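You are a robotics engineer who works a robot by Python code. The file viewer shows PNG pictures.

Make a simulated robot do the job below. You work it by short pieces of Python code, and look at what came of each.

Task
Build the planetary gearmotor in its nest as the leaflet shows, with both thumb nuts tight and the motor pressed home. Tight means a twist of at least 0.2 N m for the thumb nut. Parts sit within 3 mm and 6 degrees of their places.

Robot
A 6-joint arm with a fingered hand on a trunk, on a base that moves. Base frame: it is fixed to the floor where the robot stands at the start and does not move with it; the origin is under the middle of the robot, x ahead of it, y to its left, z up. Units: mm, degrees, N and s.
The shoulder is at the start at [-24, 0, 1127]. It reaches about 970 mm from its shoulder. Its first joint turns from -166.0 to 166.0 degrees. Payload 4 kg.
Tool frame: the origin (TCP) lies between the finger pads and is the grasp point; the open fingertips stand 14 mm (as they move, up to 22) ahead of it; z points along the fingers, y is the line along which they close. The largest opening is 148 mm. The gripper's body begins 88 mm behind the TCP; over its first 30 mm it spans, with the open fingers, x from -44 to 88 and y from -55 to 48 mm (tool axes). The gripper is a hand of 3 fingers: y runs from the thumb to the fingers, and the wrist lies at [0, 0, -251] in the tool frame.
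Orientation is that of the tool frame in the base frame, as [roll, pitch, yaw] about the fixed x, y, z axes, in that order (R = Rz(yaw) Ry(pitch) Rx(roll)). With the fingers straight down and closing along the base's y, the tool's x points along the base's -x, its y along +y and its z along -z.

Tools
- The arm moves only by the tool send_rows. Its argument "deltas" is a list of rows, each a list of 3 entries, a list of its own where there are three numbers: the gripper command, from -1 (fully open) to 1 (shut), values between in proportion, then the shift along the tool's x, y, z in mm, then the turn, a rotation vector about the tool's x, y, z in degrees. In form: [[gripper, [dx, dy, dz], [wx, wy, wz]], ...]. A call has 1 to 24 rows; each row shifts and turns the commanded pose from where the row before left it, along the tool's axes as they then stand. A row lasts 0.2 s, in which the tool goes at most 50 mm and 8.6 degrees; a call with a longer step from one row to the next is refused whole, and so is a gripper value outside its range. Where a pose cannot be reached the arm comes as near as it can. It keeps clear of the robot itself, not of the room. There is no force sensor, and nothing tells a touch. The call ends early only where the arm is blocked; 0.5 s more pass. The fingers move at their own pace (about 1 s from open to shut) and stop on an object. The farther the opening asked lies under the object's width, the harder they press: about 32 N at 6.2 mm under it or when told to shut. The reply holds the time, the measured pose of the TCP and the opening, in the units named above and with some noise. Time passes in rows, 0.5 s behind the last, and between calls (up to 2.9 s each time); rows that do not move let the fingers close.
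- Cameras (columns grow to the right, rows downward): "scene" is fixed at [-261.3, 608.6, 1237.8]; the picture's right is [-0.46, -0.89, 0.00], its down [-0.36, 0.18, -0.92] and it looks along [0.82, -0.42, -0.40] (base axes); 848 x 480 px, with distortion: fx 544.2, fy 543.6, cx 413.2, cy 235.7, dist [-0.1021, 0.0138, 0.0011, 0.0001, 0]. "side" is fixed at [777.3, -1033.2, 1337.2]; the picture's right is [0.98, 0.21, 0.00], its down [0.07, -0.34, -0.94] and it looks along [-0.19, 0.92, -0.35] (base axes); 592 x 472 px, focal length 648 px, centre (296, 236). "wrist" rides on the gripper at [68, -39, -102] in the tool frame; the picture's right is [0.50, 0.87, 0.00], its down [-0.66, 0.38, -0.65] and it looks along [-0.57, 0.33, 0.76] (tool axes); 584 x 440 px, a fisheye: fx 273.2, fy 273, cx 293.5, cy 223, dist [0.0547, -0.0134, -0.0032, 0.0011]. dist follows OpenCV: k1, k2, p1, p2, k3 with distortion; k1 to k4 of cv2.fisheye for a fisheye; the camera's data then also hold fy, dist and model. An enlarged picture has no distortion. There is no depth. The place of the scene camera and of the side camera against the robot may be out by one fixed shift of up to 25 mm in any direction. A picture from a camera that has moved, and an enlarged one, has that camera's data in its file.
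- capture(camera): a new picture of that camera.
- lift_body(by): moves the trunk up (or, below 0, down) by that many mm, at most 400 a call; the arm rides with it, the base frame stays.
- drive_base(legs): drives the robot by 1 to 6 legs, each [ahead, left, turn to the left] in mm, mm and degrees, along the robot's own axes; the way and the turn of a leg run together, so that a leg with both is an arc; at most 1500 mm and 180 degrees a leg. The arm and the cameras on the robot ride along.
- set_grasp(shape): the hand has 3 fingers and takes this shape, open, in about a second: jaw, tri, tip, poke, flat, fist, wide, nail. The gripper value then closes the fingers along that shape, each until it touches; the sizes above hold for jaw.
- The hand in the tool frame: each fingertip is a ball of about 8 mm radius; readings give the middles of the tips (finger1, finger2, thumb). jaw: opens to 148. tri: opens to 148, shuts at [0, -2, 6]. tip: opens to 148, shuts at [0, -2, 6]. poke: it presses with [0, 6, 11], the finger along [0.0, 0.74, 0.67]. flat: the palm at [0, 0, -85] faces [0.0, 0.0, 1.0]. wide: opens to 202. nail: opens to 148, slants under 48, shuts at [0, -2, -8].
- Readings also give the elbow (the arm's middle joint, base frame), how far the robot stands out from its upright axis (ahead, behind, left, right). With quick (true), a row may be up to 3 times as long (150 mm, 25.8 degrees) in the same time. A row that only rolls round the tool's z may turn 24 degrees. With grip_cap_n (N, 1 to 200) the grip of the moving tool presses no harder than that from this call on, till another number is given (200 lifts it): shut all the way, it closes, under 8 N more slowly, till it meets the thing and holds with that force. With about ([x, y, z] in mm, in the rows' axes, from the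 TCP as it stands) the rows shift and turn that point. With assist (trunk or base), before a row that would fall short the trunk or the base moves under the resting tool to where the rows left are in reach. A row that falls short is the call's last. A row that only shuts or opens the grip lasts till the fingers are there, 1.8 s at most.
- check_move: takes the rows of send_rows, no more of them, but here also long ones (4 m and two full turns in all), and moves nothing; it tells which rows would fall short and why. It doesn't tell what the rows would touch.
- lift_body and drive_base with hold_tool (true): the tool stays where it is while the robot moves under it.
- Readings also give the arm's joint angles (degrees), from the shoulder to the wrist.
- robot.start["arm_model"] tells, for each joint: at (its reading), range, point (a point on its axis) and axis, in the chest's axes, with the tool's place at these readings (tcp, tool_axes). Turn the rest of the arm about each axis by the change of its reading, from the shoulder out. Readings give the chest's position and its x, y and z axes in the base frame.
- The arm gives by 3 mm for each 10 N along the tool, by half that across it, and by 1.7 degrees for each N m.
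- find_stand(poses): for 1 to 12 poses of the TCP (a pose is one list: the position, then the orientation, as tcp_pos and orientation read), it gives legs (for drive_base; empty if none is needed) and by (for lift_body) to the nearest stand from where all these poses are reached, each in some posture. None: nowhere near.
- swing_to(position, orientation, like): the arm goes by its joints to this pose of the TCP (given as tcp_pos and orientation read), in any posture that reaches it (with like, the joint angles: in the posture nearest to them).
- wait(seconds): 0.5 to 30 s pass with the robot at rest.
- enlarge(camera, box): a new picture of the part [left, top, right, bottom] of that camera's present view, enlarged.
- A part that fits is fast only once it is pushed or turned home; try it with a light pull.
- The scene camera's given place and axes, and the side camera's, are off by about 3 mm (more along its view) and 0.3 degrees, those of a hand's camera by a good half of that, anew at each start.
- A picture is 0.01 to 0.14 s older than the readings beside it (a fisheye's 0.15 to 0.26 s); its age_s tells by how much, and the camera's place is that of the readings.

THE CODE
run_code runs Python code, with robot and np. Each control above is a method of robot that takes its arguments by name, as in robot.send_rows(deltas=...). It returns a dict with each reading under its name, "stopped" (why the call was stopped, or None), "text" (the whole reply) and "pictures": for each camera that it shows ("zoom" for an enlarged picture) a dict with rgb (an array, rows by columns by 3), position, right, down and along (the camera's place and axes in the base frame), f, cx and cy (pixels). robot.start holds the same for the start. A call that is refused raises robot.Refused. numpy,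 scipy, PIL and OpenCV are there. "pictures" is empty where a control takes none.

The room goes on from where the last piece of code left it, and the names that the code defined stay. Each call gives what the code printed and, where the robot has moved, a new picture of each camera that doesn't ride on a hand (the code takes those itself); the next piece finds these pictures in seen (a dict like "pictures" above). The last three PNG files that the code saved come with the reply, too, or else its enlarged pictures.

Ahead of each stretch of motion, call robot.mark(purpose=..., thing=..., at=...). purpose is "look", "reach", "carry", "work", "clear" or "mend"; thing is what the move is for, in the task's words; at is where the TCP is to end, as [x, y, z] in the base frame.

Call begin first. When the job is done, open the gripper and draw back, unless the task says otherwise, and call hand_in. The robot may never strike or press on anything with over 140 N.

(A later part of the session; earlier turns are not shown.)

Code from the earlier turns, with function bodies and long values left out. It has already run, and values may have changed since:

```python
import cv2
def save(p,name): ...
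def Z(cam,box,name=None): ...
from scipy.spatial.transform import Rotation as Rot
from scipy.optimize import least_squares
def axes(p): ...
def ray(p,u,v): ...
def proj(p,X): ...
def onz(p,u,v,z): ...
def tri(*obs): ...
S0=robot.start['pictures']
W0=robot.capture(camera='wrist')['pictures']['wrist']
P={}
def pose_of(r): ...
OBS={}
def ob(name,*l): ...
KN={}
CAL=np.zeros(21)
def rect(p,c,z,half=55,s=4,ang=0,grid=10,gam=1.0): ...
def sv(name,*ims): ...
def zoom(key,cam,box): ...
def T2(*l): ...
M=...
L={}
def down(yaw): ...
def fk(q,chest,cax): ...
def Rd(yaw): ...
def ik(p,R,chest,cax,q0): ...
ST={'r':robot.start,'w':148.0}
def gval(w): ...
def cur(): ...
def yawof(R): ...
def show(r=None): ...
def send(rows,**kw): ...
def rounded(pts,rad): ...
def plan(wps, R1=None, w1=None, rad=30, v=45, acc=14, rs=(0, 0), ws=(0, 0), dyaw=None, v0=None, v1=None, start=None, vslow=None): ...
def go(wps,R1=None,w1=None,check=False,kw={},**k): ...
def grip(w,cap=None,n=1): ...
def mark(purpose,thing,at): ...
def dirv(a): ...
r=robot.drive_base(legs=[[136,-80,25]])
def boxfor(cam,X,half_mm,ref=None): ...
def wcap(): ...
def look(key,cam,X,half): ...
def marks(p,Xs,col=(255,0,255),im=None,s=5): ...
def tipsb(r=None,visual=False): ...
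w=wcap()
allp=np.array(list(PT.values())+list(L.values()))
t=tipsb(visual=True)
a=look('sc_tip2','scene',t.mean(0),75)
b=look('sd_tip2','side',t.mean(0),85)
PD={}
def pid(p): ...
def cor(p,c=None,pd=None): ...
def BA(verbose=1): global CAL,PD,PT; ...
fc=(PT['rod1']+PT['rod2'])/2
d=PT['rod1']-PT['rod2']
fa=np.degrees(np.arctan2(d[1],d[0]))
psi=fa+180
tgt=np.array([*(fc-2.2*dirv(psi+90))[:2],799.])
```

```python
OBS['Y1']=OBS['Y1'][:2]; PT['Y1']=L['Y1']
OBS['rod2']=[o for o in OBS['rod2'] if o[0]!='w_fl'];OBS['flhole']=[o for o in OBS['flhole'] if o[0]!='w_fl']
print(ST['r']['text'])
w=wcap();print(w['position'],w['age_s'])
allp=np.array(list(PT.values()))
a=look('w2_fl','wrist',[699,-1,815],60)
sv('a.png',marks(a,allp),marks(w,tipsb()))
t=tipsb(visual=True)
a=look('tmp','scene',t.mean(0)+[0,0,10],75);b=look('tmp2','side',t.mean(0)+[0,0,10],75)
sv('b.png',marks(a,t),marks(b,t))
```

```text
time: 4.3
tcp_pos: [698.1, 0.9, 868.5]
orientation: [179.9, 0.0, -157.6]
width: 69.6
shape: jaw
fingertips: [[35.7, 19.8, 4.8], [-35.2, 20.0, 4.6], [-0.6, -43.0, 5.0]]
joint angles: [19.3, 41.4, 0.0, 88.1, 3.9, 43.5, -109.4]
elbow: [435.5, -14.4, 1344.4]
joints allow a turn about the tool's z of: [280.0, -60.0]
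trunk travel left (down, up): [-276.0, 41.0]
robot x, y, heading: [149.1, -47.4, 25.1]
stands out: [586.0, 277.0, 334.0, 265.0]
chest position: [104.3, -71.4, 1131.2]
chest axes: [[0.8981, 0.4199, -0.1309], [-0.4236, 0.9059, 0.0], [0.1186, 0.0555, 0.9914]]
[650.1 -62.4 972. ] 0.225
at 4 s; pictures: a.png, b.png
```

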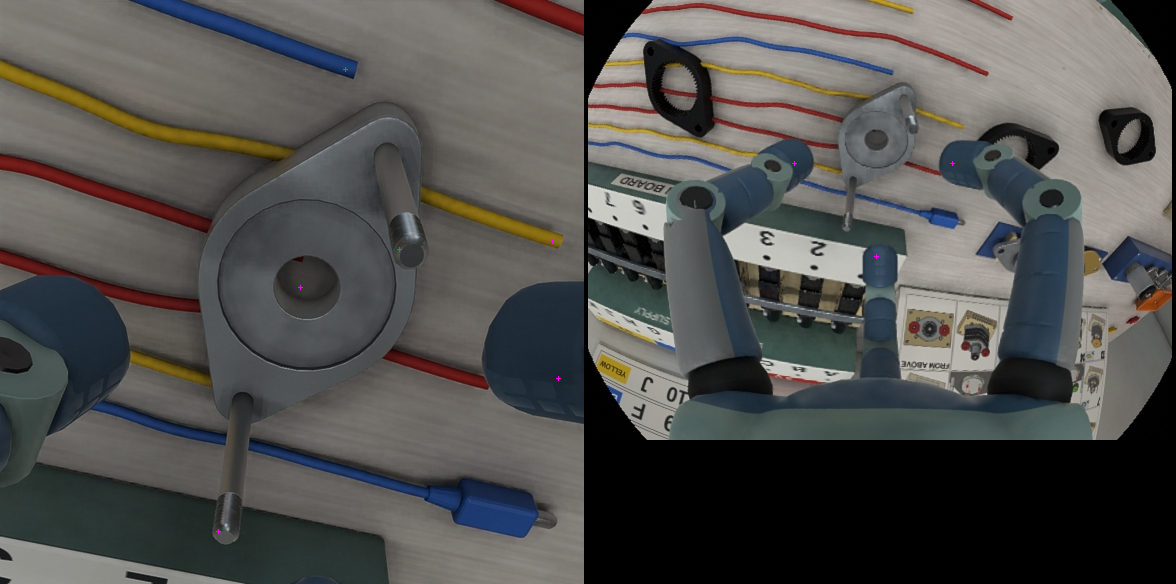

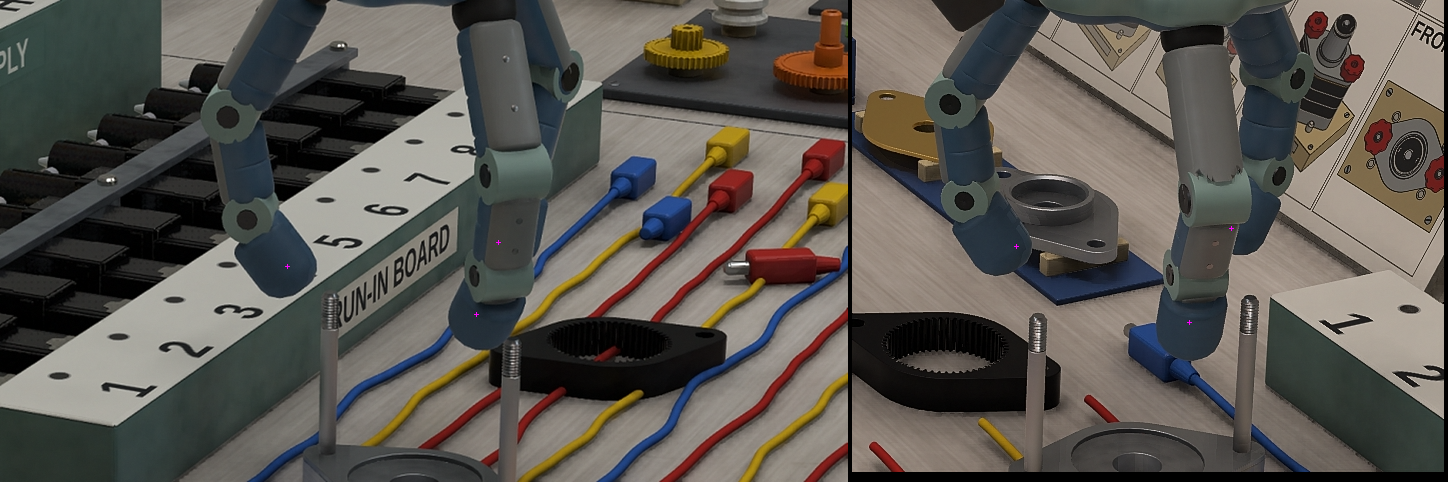

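```python
ob('rod1',('w2_fl',226,533));ob('rod2',('w2_fl',412,254));ob('flhole',('w2_fl',307,287.5))
ob('wy1',('w2_fl',561,241));ob('wb1',('w2_fl',356,70))
def samp(img,uv):
    uv=np.asarray(uv,np.float32);sh=uv.shape[:-1];m=uv.reshape(-1,1,2)
    out=np.concatenate([cv2.remap(img,np.ascontiguousarray(m[i:i+30000,:,0]),np.ascontiguousarray(m[i:i+30000,:,1]),cv2.INTER_LINEAR,borderMode=cv2.BORDER_REPLICATE) for i in range(0,len(m),30000)])
    return out.reshape(*sh,-1)
def fimg(p,sg=1.0,gam=.6):
    return cv2.GaussianBlur((p['rgb'].astype(np.float32)/255)**gam,(0,0),sg)
def circ(c,r,n=72,a0=0,a1=360):
    a=np.radians(np.linspace(a0,a1,n));return np.array(c,float)+r*np.c_[np.cos(a),np.sin(a),0*a]
def fitcirc(p,c,r,search=2.0,dr=0.0,arcs=((0,360),),d=None):
    q=cor(p);im=fimg(p);c=np.array(c,float)
    a=np.radians(np.concatenate([np.arange(x,y,5.) for x,y in arcs]));n=np.c_[np.cos(a),np.sin(a),0*a]
    d=d or max(.12,1.2*np.linalg.norm(c-q['position'])/p['f'])
    def sc(cs,rs):
        X=cs[:,None,:]+rs[:,None,None]*n[None]
        A=samp(im,proj(q,(X+d*n).reshape(-1,3)))-samp(im,proj(q,(X-d*n).reshape(-1,3)))
        return np.sqrt(np.linalg.norm(A,axis=1)).reshape(len(cs),-1).mean(1)
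    for span,k in ((search,17),(search/6,9),(search/24,7)):
        g=np.linspace(-span,span,k);gr=np.linspace(-dr,dr,5) if dr else [0]
        G=np.array([(x,y,z) for x in g for y in g for z in gr]);s=sc(c+G*[1,1,0],r+G[:,2]);i=s.argmax()
        c=c+G[i]*[1,1,0];r=r+G[i,2];dr/=3
    return c,r,s[i]
def draw(p,curves,col=(255,0,255),im=None,up=1):
    im=(cv2.resize(p['rgb'],None,fx=up,fy=up,interpolation=cv2.INTER_CUBIC) if up!=1 else p['rgb'].copy()) if im is None else im
    for C in curves:
        uv=(proj(cor(p),C)+.5)*up-.5
        cv2.polylines(im,[np.round(uv*16).astype(np.int32)],False,col,1,cv2.LINE_AA,4)
    return im
BA()
fc=(PT['rod1']+PT['rod2'])/2; d=PT['rod1']-PT['rod2']; fa=np.degrees(np.arctan2(d[1],d[0])); print(fc,fa,np.linalg.norm(d),PT['flhole'])
def outline(c,a,R=26.8,r=7.6,e=36):
    th=np.degrees(np.arccos((R-r)/e));c=np.array(c,float)
    pts=[circ(c+e*dirv(a),r,12,a-th,a+th),circ(c,R,16,a+th,a+180-th),circ(c-e*dirv(a),r,12,a+180-th,a+180+th),circ(c,R,16,a+180+th,a+360-th)]
    pts=np.concatenate(pts);return np.r_[pts,pts[:1]]
c=np.r_[fc[:2],795.3]
cv=[outline(c,fa),outline(c-[0,0,14],fa),circ(c,22),circ(c-[0,0,2],8)]
sv('a.png',draw(P['w2_fl'],cv),draw(P['sd_fl'],cv))
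```

```text
[[-12.88, 2.48, 1.77], [-0.22, 0.03, 0.38], [-0.34, 0.12, -0.05], [-0.39, -0.08, -0.26], [-0.04, 0.05, -0.16], [1.85, 0.25, 0.37], [-0.0, -0.19, -0.13]] 25.73458579200945
[[ 0.01  0.02  0.08  0.01  0.04 -0.01]
 [ 0.15  0.01 -0.09 -0.03 -0.16 -0.05]
 [-0.09 -0.03  0.02  0.02  0.03  0.03]]
n_hole [380.73 306.13 802.82] [0.91 1.05 1.05] [[0.2, 0.2], [0.3, -0.3]]
rod1 [731.43  13.71 849.92] [0.97 0.84 1.09] [[-0.2, -0.6], [-0.4, 1.8], [0.7, 0.8], [-1.0, 0.0], [0.6, 0.1]]
rod2 [665.5  -13.97 850.76] [0.87 0.8  0.97] [[0.7, 0.0], [0.2, -0.2], [0.4, 1.2], [-0.2, -0.6]]
Y1 [339.45 469.96 796.11] [1.06 1.27 1.26] [[-0.3, -0.4], [-0.6, 0.7]]
[698.47  -0.13 850.34] 22.77134079875664 71.49892728433649 [698.68  -0.37 793.49]
at 4 s; pictures: a.png
```

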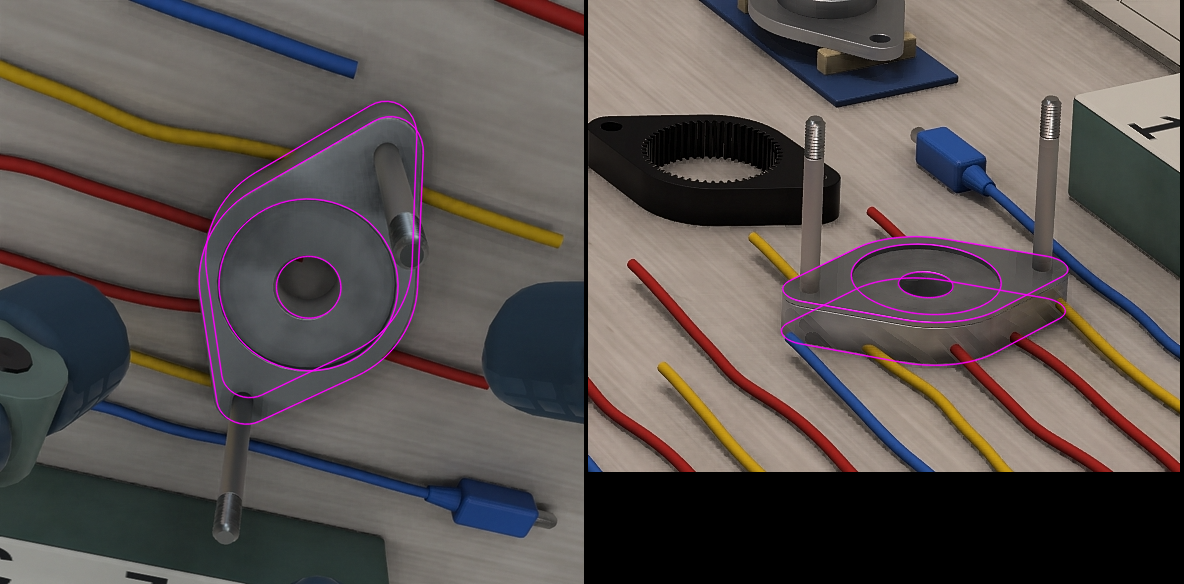

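```python
psi=fa+180
tgt=np.array([*(fc-2.2*dirv(psi+90))[:2],797.3])
mark('reach','output flange with the two rods',tgt)
go([tgt],Rd(psi),94,ws=(0,40),v=25,acc=8)
print(tgt)
w=wcap(); a=look('w3_fl','wrist',[699,-1,800],55); sv('a.png',draw(a,cv),w['rgb'])
```

```text
6 rows; t 6.2 tcp [698.3, 1.4, 799.3] ori [-179.8, 0.1, -157.1] w 93.4 tips [[47.6, 27.4, 5.8], [-47.8, 26.9, 6.2], [-0.2, -54.7, 6.4]] q [18.8, 49.0, 0.0, 87.0, 3.9, 36.8, -109.6] stopped None
[697.61   1.9  797.3 ]
at 6 s; pictures: scene, side, a.png
```

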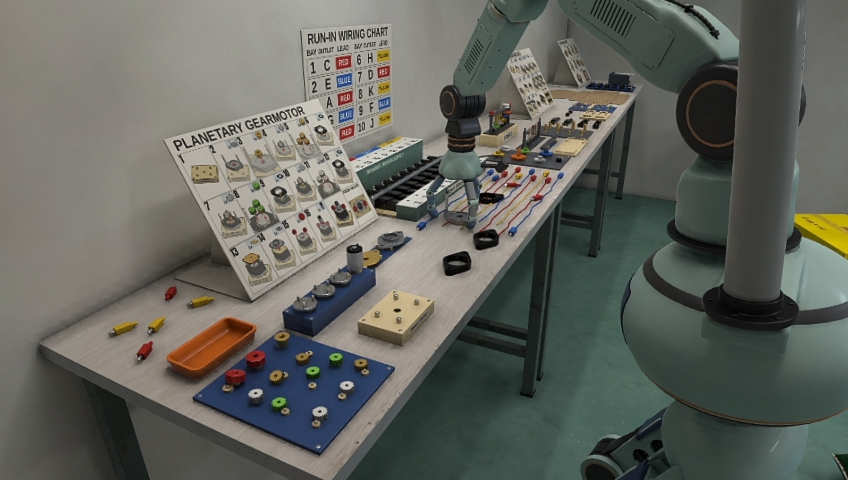

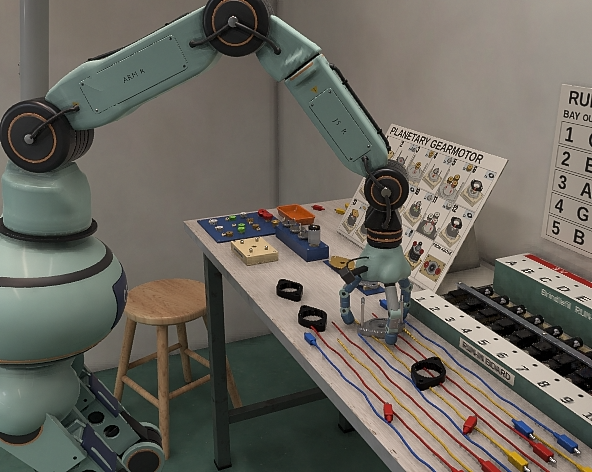

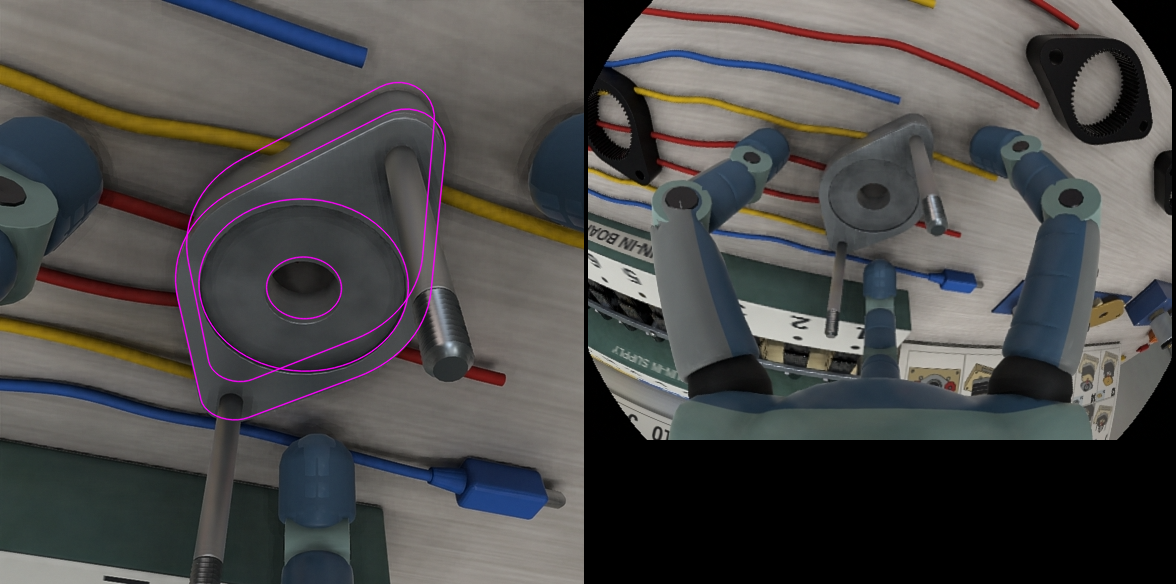

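```python
w=wcap(); print(w['position'],w['age_s'])
a=look('w3_fl','wrist',[699,-1,800],55)
b=zoom('sc_rB','scene',[415,195,557,275]);c2=zoom('sd_rB','side',[270,275,369,354])
sv('a.png',draw(a,cv),w['rgb']); sv('b.png',b['rgb'],c2['rgb'])
```

```text
[651.  -60.4 902.2] 0.228
at 6 s; pictures: a.png, b.png
```

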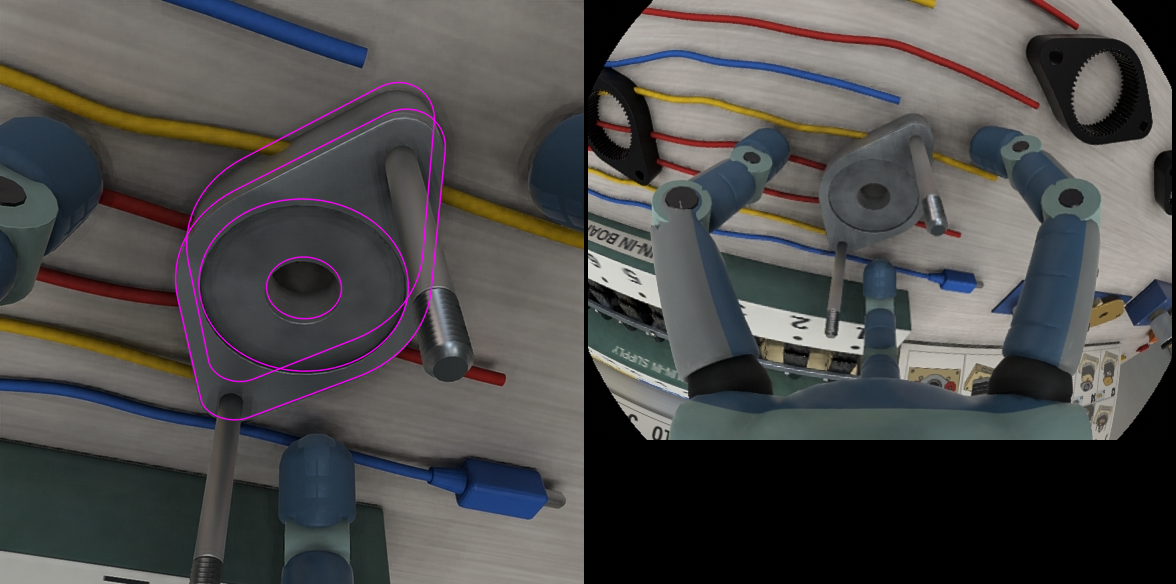

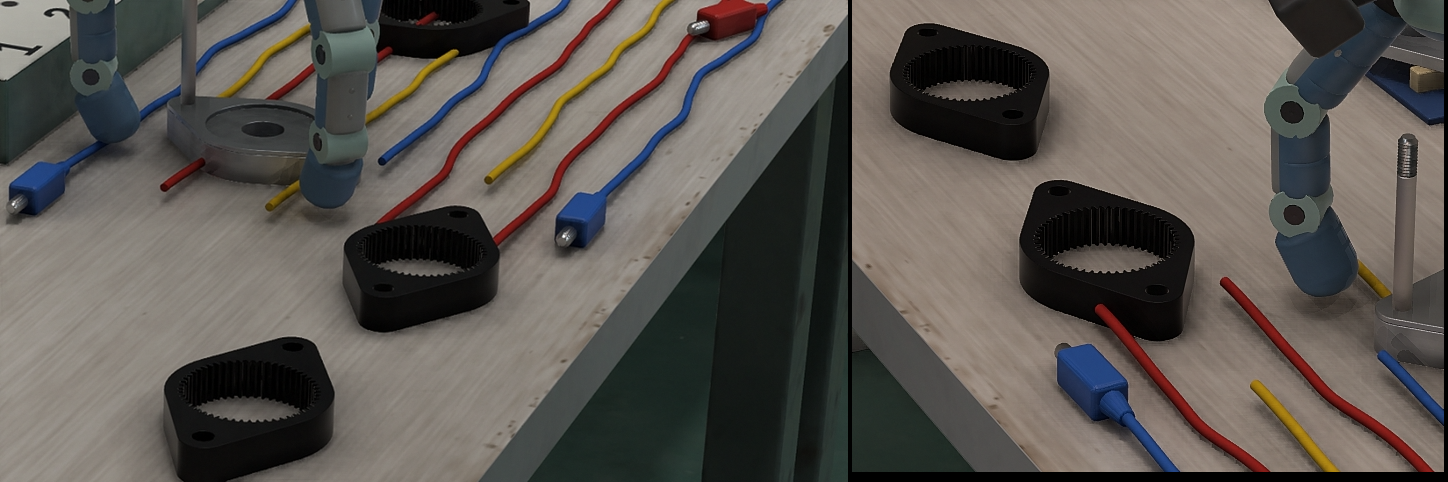

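```python
mark('reach','output flange with the two rods',tgt)
r=grip(0,cap=20)
w=wcap(); print(w['position'],w['age_s'],w['along'].round(4).tolist())
a=look('w4_fl','wrist',[699,-1,800],55)
sv('a.png',draw(a,cv),w['rgb'])
t=tipsb()
a=look('tmp','scene',[699,-1,815],55);b=look('tmp2','side',[699,-1,815],55)
sv('b.png',marks(a,t,im=draw(a,cv)),marks(b,t,im=draw(b,cv)))
```

```text
t 8.5 tcp [697.7, 2.3, 804.1] ori [-179.8, 0.1, -157.0] w 49.4 tips [[19.0, 15.1, 3.0], [-19.8, 16.7, 3.3], [-0.2, -29.3, 4.6]] q [18.7, 48.6, 0.0, 87.1, 3.6, 36.9, -109.3] stopped None
[650.8 -60.5 906.4] 0.231 [0.3987, 0.5191, -0.756]
at 8 s; pictures: scene, side, a.png, b.png
```

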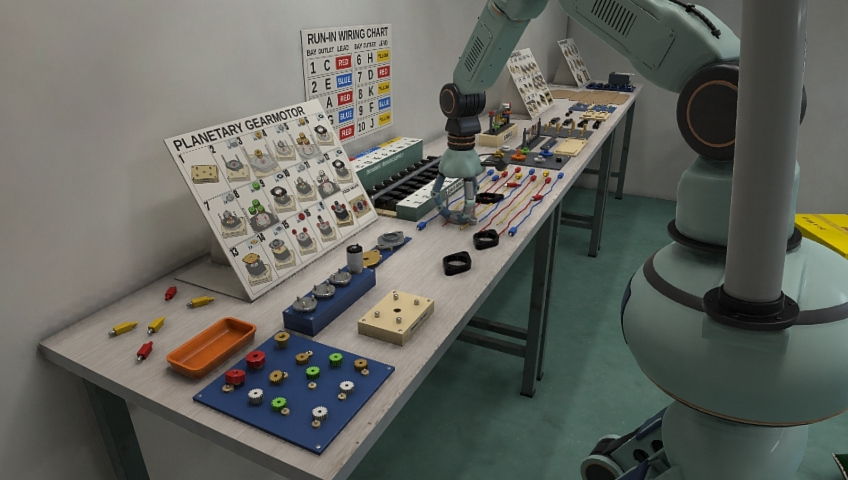

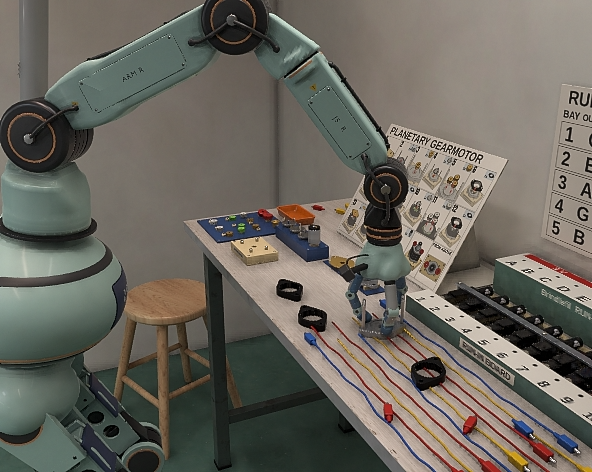

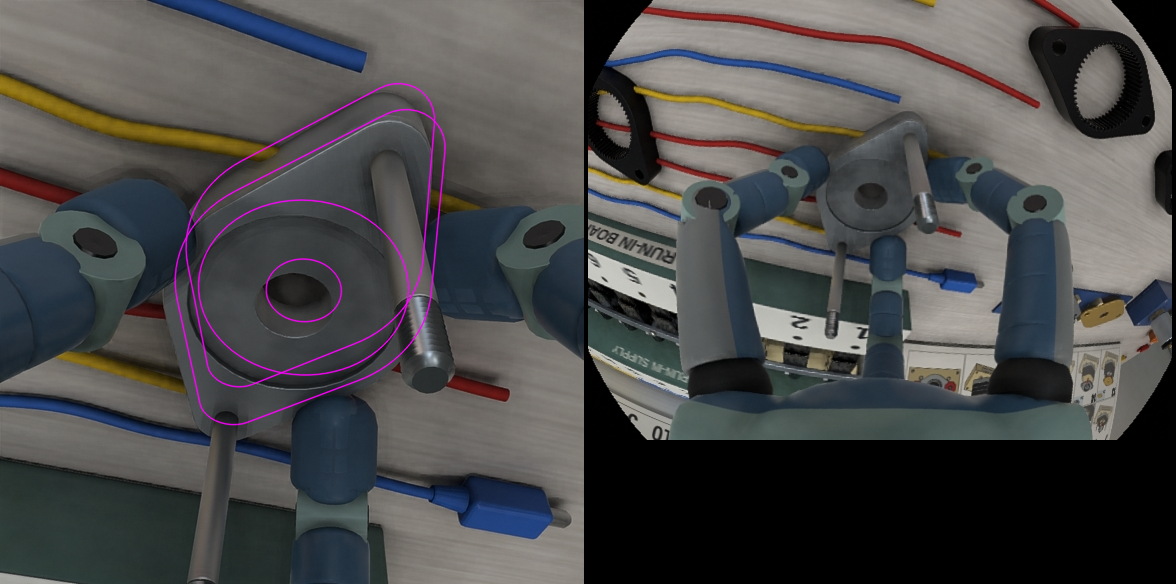

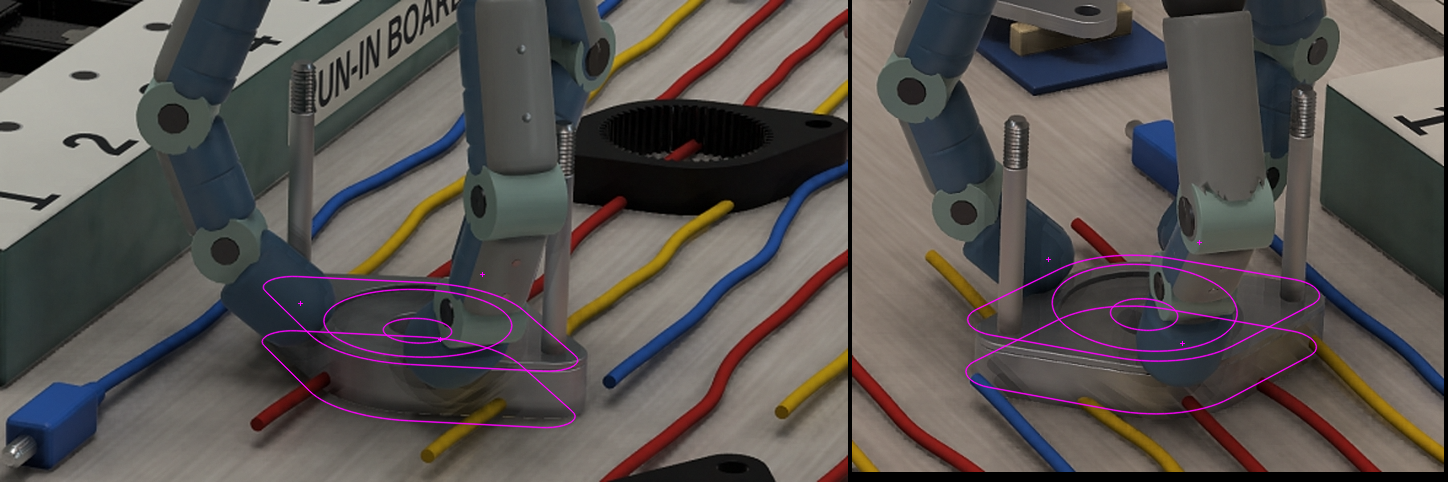

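```python
p,R=cur()
fc2=fc+np.r_[2.3*dirv(psi+90)[:2],0]
psi2=fa+150
tgt2=np.array([*(fc2+12*dirv(fa))[:2],796.3])
mark('mend','output flange with the two rods',tgt2)
start=(np.array([698.1,1.6,798.0]),R)
ST['w']=92
rows,poses,_=plan([tgt2],Rd(psi2),84,start=start,v=8,acc=4)
r=send([[gval(92),[0,0,0],[0,0,0]]]+rows);ST['w']=84;show();print(tgt2,psi2)
w=wcap(); print(w['position'],w['age_s'])
a=look('w5_fl','wrist',[699,-1,800],55)
c=np.r_[fc2[:2],795.3];cv=[outline(c,fa),outline(c-[0,0,14],fa),circ(c,22),circ(c-[0,0,2],8)]
sv('a.png',draw(a,cv),w['rgb'])
t=tipsb()
a=look('tmp','scene',[699,-1,815],55);b=look('tmp2','side',[699,-1,815],55)
sv('b.png',marks(a,t,im=draw(a,cv)),marks(b,t,im=draw(b,cv)))
```

```text
t 10.7 tcp [709.7, 2.7, 797.2] ori [180.0, -0.3, 172.6] w 84.3 tips [[44.0, 25.2, 6.0], [-43.9, 25.1, 5.8], [0.1, -49.7, 4.8]] q [18.8, 50.8, 0.0, 83.3, 4.0, 39.2, -79.4] stopped None
[710.42   2.39 796.3 ] 172.77134079875663
[638.  -26.6 899.9] 0.234
at 11 s; pictures: scene, side, a.png, b.png
```

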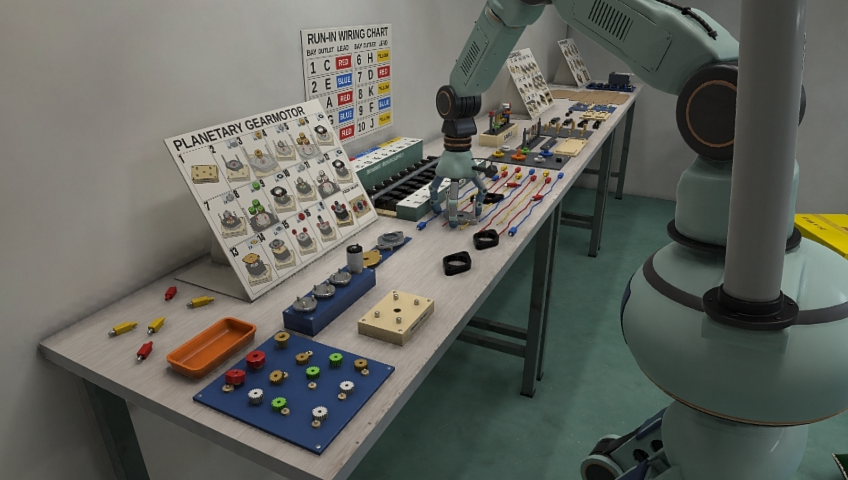

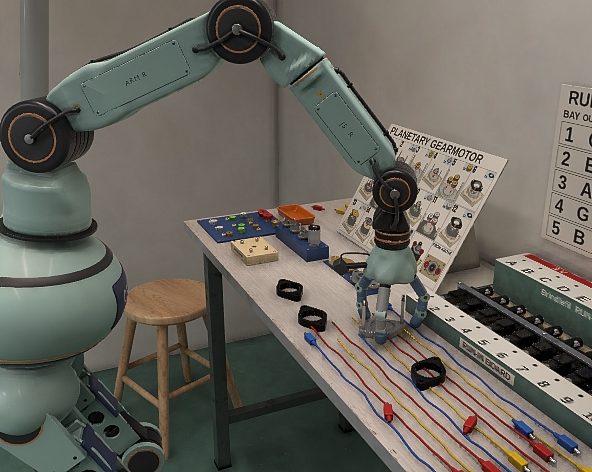

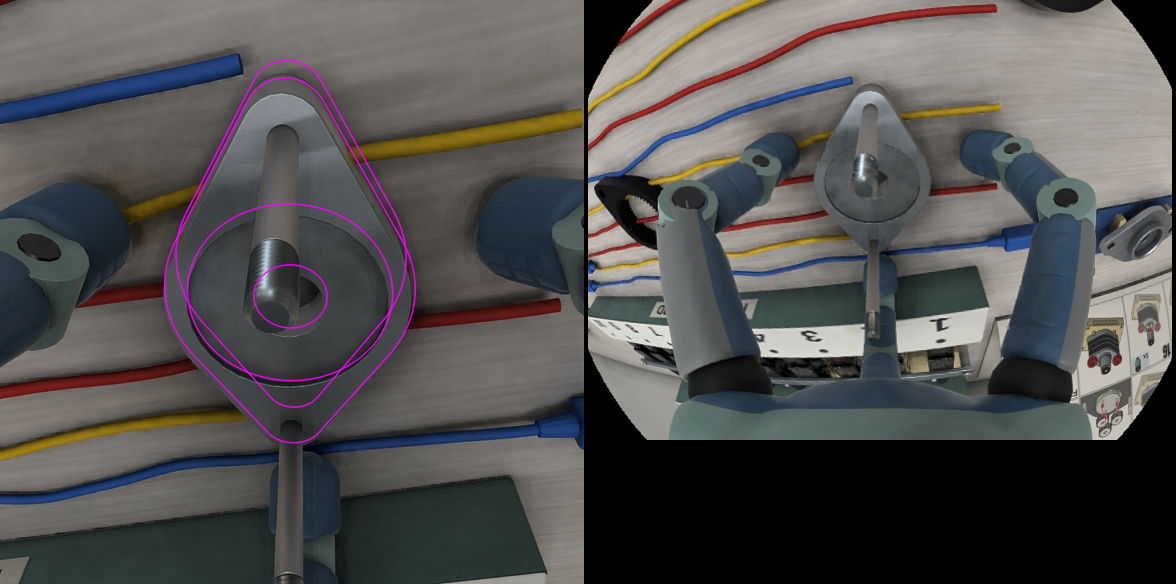

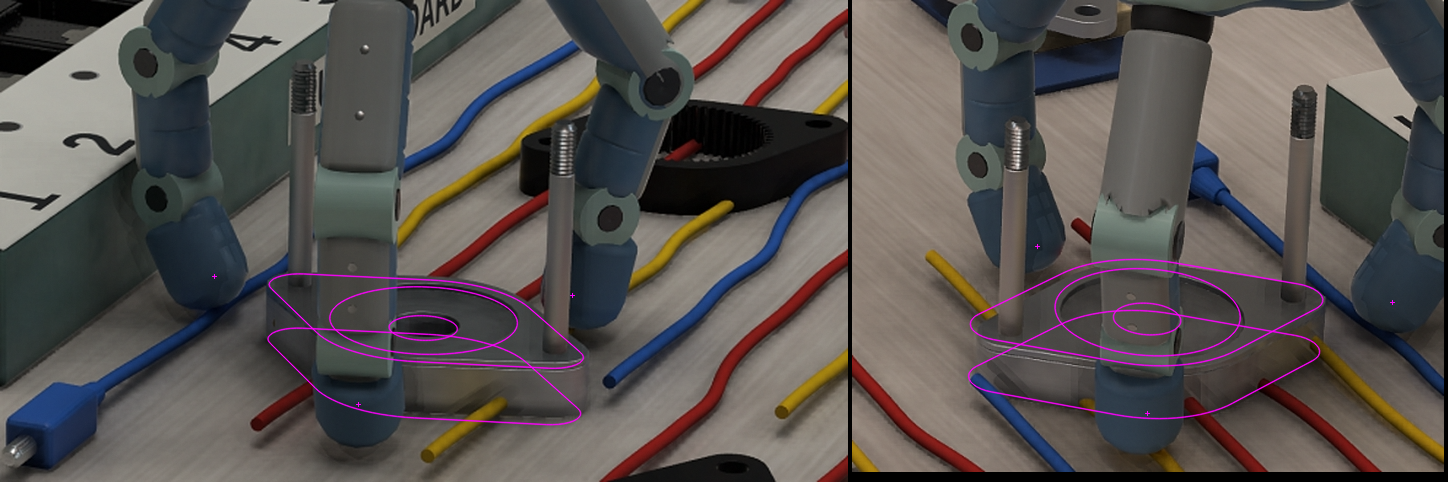

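```python
ob('wb1',('w3_fl',365,58),('w4_fl',365,61),('w5_fl',240,64))
ob('wr2',('w3_fl',504,380),('w4_fl',508,395),('w5_fl',559,304),('w1_fl',416,408),('w_fl',308,320),('sd_fl',284,212),('sc_rB',165,188))
a=zoom('w5_a','wrist',[370,60,450,140]);b=zoom('w5_b','wrist',[130,290,400,400]); c_=zoom('w5_c','wrist',[370,0,450,60])
sv('a.png',marks(a,[PT['wy1']]),marks(c_,[PT['wr1']]));sv('b.png',marks(b,[PT['b1'],PT['b2'],PT['b3']]))
BA()
print(PT['wb1'],PT['wr2'])
```

```text
[[-12.79, 1.36, 1.15], [-0.16, 0.14, -1.11], [-0.42, 0.25, -0.21], [-0.06, 0.05, -1.0], [-0.12, 0.01, 0.03], [0.64, 0.47, 0.53], [0.14, -0.28, -0.08]] 81.74185648961685
[[ 0.07  0.03  0.12  0.03  0.01 -0.04]
 [ 0.14  0.07 -0.15  0.01 -0.15 -0.06]
 [-0.23 -0.06 -0.15 -0.03 -0.03  0.17]
 [ 0.06  0.38  0.13  0.18 -0.    0.01]
 [-0.02 -0.42  0.18 -0.13  0.06 -0.  ]
 [-0.    0.01 -0.12  0.02  0.02 -0.04]]
n_hole [381.76 306.91 803.28] [0.82 0.97 1.03] [[0.2, 0.2], [0.3, -0.3]]
rod1 [732.84  14.39 850.68] [0.74 0.69 1.06] [[-0.0, -0.5], [-0.6, 2.2], [0.7, 0.6], [-1.3, 0.1], [0.7, 0.4]]
rod2 [666.91 -13.43 851.32] [0.66 0.64 0.94] [[0.9, 0.0], [0.3, 0.1], [0.1, 0.8], [0.1, -0.2]]
wb1 [663.57 -29.35 788.  ] [0.66 0.65 1.02] [[-1.0, 0.9], [-0.1, -0.3], [0.5, -0.1], [0.6, -0.3], [-0.1, 0.1], [0.5, -0.9], [1.3, 0.4], [-9.6, 1.6]]
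Y1 [340.37 470.88 796.8 ] [0.98 1.19 1.24] [[-0.3, -0.4], [-0.6, 0.7]]
wr2 [679.05  55.85 788.41] [0.69 0.71 1.05] [[-0.9, 1.7], [-2.9, -4.7], [4.1, -5.7], [-0.4, 0.3], [-0.2, 0.4], [0.1, -0.8], [-0.8, -0.9]]
[663.57 -29.35 788.  ] [679.05  55.85 788.41]
at 11 s; pictures: a.png, b.png
```

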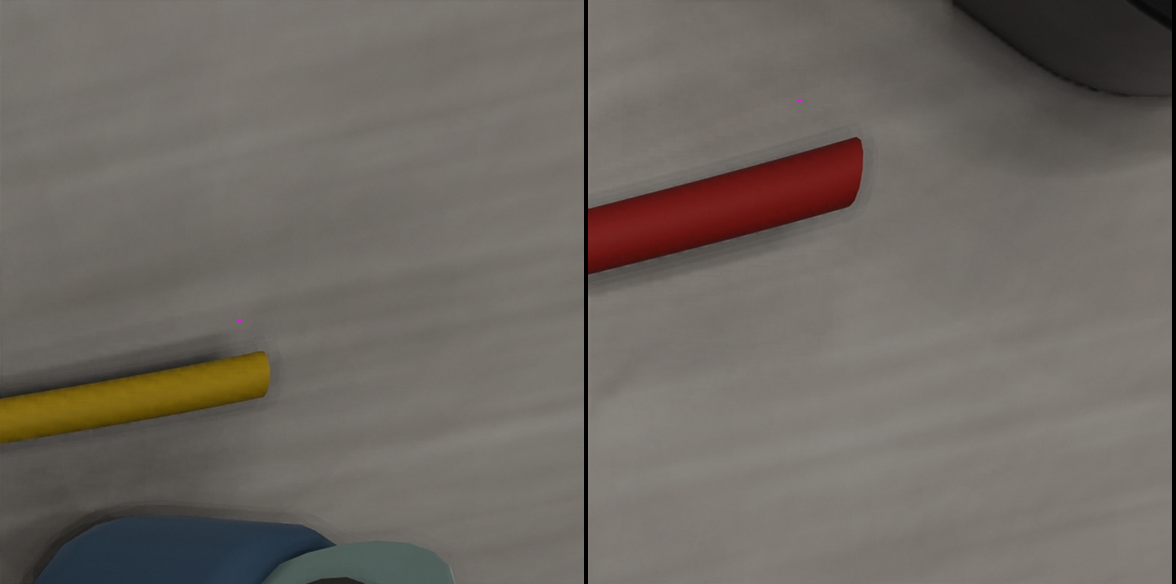

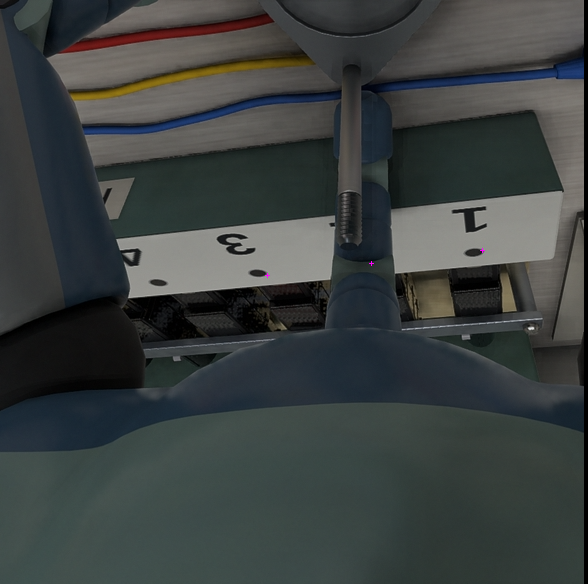

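```python
def settle(t=0.5):
    r=robot.wait(seconds=t);ST['r']=r;show();return r
settle()
w=wcap();print(w['position'],w['age_s'])
a=zoom('w6_a','wrist',[230,50,430,200]);b=zoom('w6_b','wrist',[200,290,400,400]); c_=zoom('w6_c','wrist',[370,0,450,60])
allp=np.array(list(PT.values()))
d_=look('w6_fl','wrist',[699,-1,800],55)
sv('a.png',marks(a,allp),marks(c_,allp));sv('b.png',marks(b,allp),draw(d_,cv))
t=tipsb()
a=look('sc_tip3','scene',[705,1,800],50);b=look('sd_tip3','side',[705,1,800],55)
sv('c.png',marks(a,t),marks(b,t))
```

```text
t 11.2 tcp [709.5, 2.6, 797.1] ori [179.9, -0.3, 172.8] w 84.3 tips [[44.0, 25.2, 6.0], [-43.9, 25.1, 5.8], [0.1, -49.7, 4.8]] q [18.8, 50.8, 0.0, 83.4, 4.0, 39.1, -79.5] stopped None
[637.9 -26.9 899.9] 0.245
at 11 s; pictures: scene, side, a.png, b.png, c.png
```

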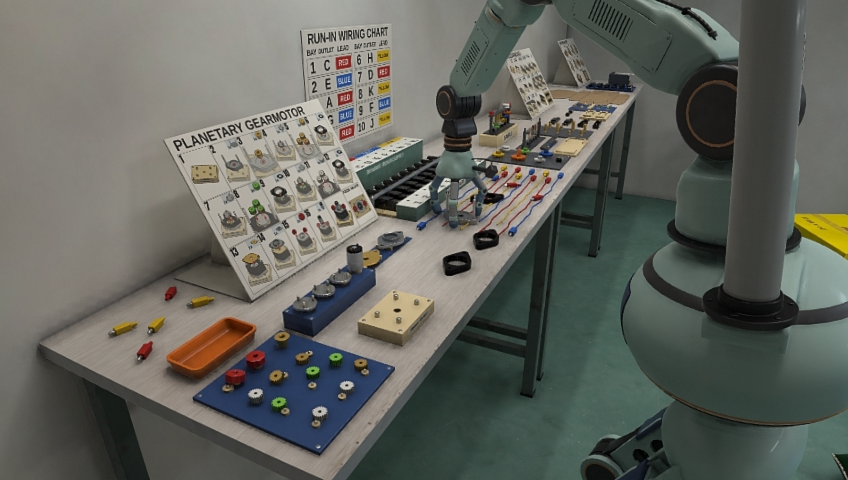

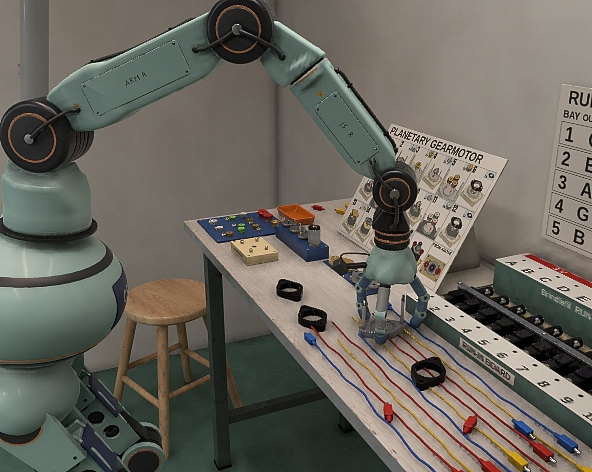

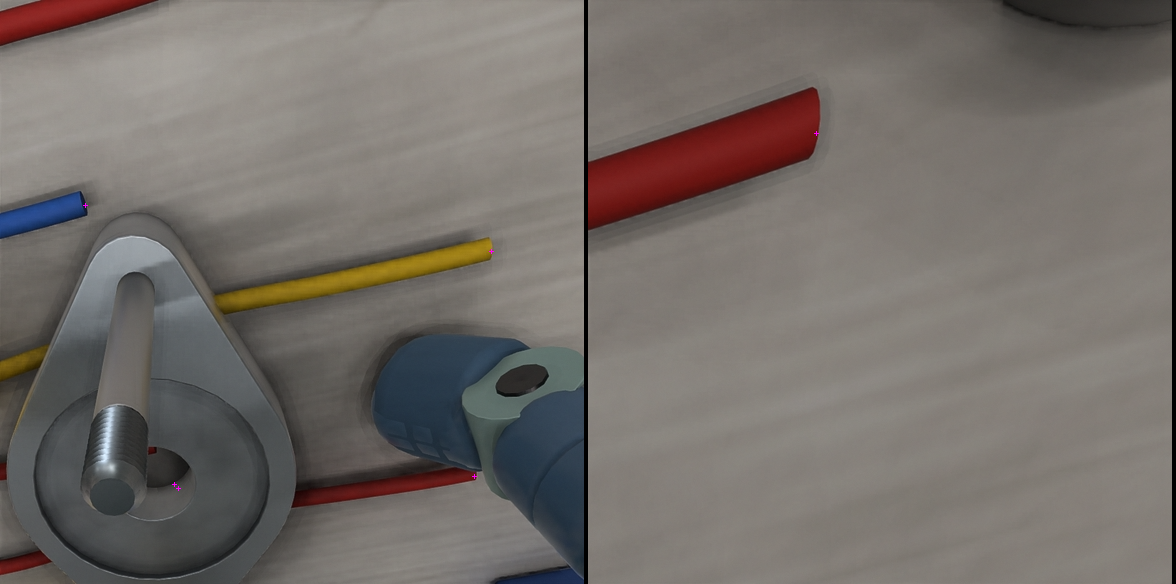

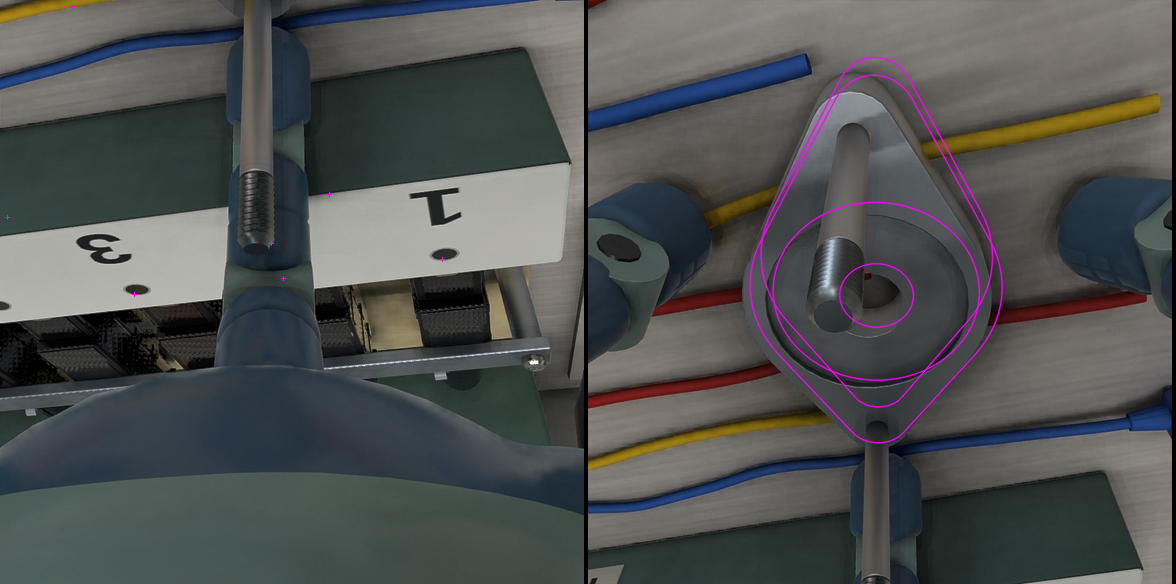

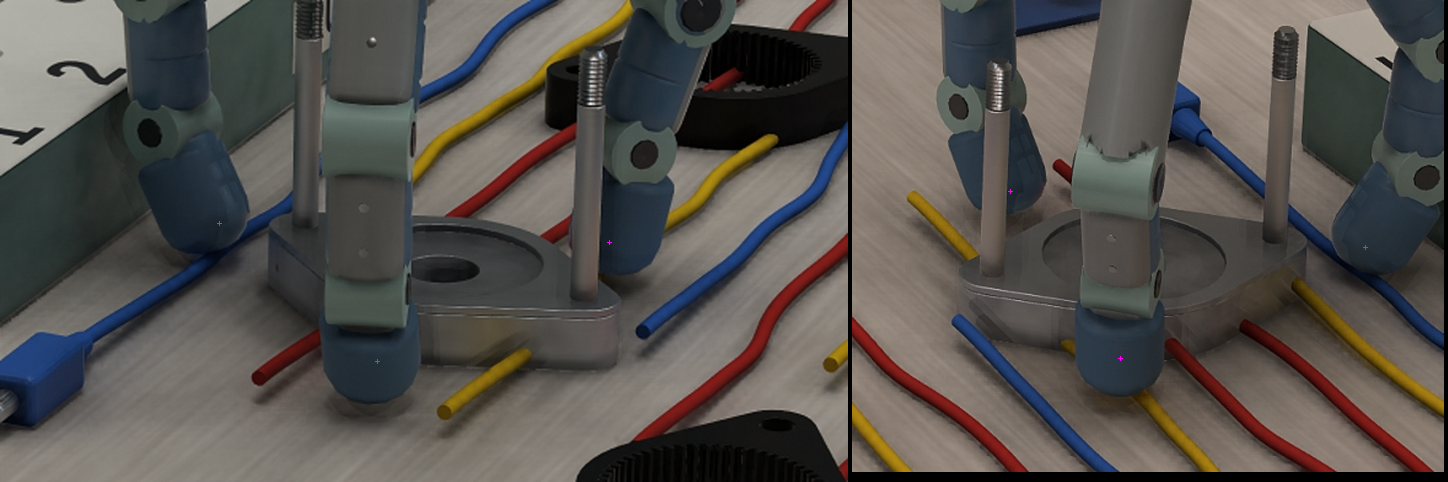

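```python
def camtool(p,r):
    t,R=pose_of(r);return R.T@(p['position']-t),np.degrees(Rot.from_matrix(R.T@axes(p).T).as_rotvec())
print(camtool(W0,robot.start),camtool(w,ST['r']))
for n in OBS: OBS[n]=[o for o in OBS[n] if o[0] not in('w3_fl','w5_fl')]
ob('wb1',('w6_a',83,203.5));ob('wy1',('w6_a',491,249));ob('wr1',('w6_c',816-588,123));ob('wr2',('w6_fl',1145-588,294));ob('b1',('w6_b',445,254));ob('b3',('w6_b',137,290))
LOOSE={pid(P['w1_fl']):3,pid(P['w2_fl']):6}
def BA(verbose=1,show=('n_hole',)):
    global CAL,PT,PD
    names=[n for n in OBS if len(OBS[n])>1 or n in KN]
    X0=np.array([PT[n] if n in PT else (tri(*[(cor(P[k]),u,v) for k,u,v in OBS[n]])[0] if len(OBS[n])>1 else KN[n][0]) for n in names])
    sig=np.r_[[15]*3,[2,2,4],[.25]*3,[2,2,4],[.25]*3,[1.2,1.2,2],[.15]*3]
    keys=sorted({k for n in names for k,_,_ in OBS[n]})
    ids=sorted({pid(P[k]) for k in keys if P[k]['cam']=='wrist'});m=21+6*len(ids)
    psig=np.array([np.array([.3,.3,.3,.08,.08,.08])*LOOSE.get(i,1) for i in ids])
    byk={k:np.array([(i,u,v) for i,n in enumerate(names) for kk,u,v in OBS[n] if kk==k]) for k in keys}
    sg={k:max(1.0,0.12*P[k]['f']/np.linalg.norm(X0[int(byk[k][0,0])]-P[k]['position'])) for k in keys}
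    def f(x):
        c=x[:21];E=x[21:m].reshape(-1,6);pd=dict(zip(ids,E));X=x[m:].reshape(-1,3);r=[c/sig,(E/psig).ravel()]
        for k in keys:
            a=byk[k]; idx=a[:,0].astype(int)
            r.append((proj(cor(P[k],c,pd),X[idx])-a[:,1:]).ravel()/sg[k])
        for i,n in enumerate(names):
            if n in KN: r.append((X[i]-KN[n][0])/KN[n][1])
        return np.concatenate(r)
    s=least_squares(f,np.r_[CAL,np.ravel([PD.get(i,np.zeros(6)) for i in ids]),X0.ravel()],loss='soft_l1',f_scale=2,max_nfev=25)
    CAL=s.x[:21];PT=dict(zip(names,s.x[m:].reshape(-1,3)));PD=dict(zip(ids,s.x[21:m].reshape(-1,6)))
    if verbose:
        print(CAL.reshape(-1,3).round(2).tolist(),s.cost); print(np.c_[ids,np.array(list(PD.values()))])
        C=np.linalg.inv(s.jac.T@s.jac); sd=np.sqrt(np.diag(C))[m:].reshape(-1,3)
        for i,n in enumerate(names):
            res=np.array([ (proj(cor(P[k]),PT[n])[0]-(u,v)) for k,u,v in OBS[n]])
            if verbose>1 or abs(res).max()>2.5 or n in show: print(n,PT[n],sd[i],res.round(1).tolist())
BA(show=('n_hole','flhole','n_bB','tip0'))
print(T2(('w6_fl',832-588,319),('sc_tip3',596,51),('sd_tip3',998-852,66)),T2(('w6_b',256,248),('sd_tip3',1286-852,31)))
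```

```text
(array([  67.6 ,  -40.58, -104.13]), array([-37.07, -21.23,  57.39])) (array([  67.88,  -38.06, -102.51]), array([-36.8 , -21.37,  57.31]))
[[-11.93, 1.3, 1.15], [0.26, 0.08, -2.68], [-0.35, 0.23, -0.11], [0.46, 0.19, -0.22], [-0.12, 0.12, -0.07], [1.43, -0.15, 0.26], [0.09, -0.19, -0.1]] 39.14686820998279
[[ 334.3  -111.1  1157.2     0.12    0.11    0.08    0.03   -0.07   -0.01]
 [ 501.8    -6.8  1156.3     0.53    0.66   -0.57    0.01   -0.25   -0.03]
 [ 637.9   -26.9   899.9    -0.12    0.18   -0.27    0.08    0.02   -0.04]
 [ 650.1   -62.4   972.      0.33    0.32    0.1     0.29   -0.05    0.17]
 [ 650.8   -60.5   906.4     0.01   -0.47    0.25   -0.1     0.03    0.01]]
n_hole [380.36 307.05 803.22] [0.86 1.01 1.02] [[0.2, 0.2], [0.3, -0.3]]
n_bB [382.04 240.94 781.42] [0.83 0.96 0.98] [[-0.5, -0.5], [-0.8, 0.7]]
flhole [699.28   0.59 793.69] [0.72 0.73 1.01] [[-0.6, -0.4], [0.1, 0.1], [0.1, -0.6], [0.1, -0.0]]
tip0 [ 329.93  -29.73 1048.75] [0.63 0.72 0.61] [[0.3, 0.7], [0.3, -0.9]]
wr2 [677.74  56.07 787.88] [0.71 0.75 1.  ] [[-0.9, -5.1], [0.2, -0.2], [0.1, 0.0], [-0.5, -0.7], [-0.7, -0.5], [0.6, 1.0]]
(array([669.17, -18.59, 850.57]), array([0.94, 0.28, 0.83])) (array([733.55,  12.44, 851.03]), array([0.28, 0.28]))
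at 11 s; pictures: none, as the robot has not moved
```

```python
p,R=cur()
d=R.T@(2.5*dirv(24))
mark('mend','output flange with the two rods',p+2.5*dirv(24))
r=send([[gval(74),d.tolist(),[0,0,-1.0]],[1,[0,0,0],[0,0,0]]],grip_cap_n=10);ST['w']=0;show()
w=wcap();print(camtool(w,r))
d_=look('w7_fl','wrist',[699,-1,800],55)
t=tipsb()
a=look('tmp','scene',[705,1,800],50);b=look('tmp2','side',[705,1,800],55)
sv('a.png',d_['rgb'],w['rgb']);sv('b.png',marks(a,t),marks(b,t))
```

```text
t 13.1 tcp [712.6, 4.2, 797.2] ori [180.0, -0.3, 173.9] w 59.6 tips [[29.4, 17.1, 4.7], [-31.3, 18.1, 4.9], [0.2, -38.9, 6.5]] q [18.8, 51.1, 0.0, 82.6, 4.0, 39.5, -80.4] stopped None
(array([  67.92,  -39.48, -101.75]), array([-36.98, -21.25,  57.54]))
at 13 s; pictures: scene, side, a.png, b.png
```

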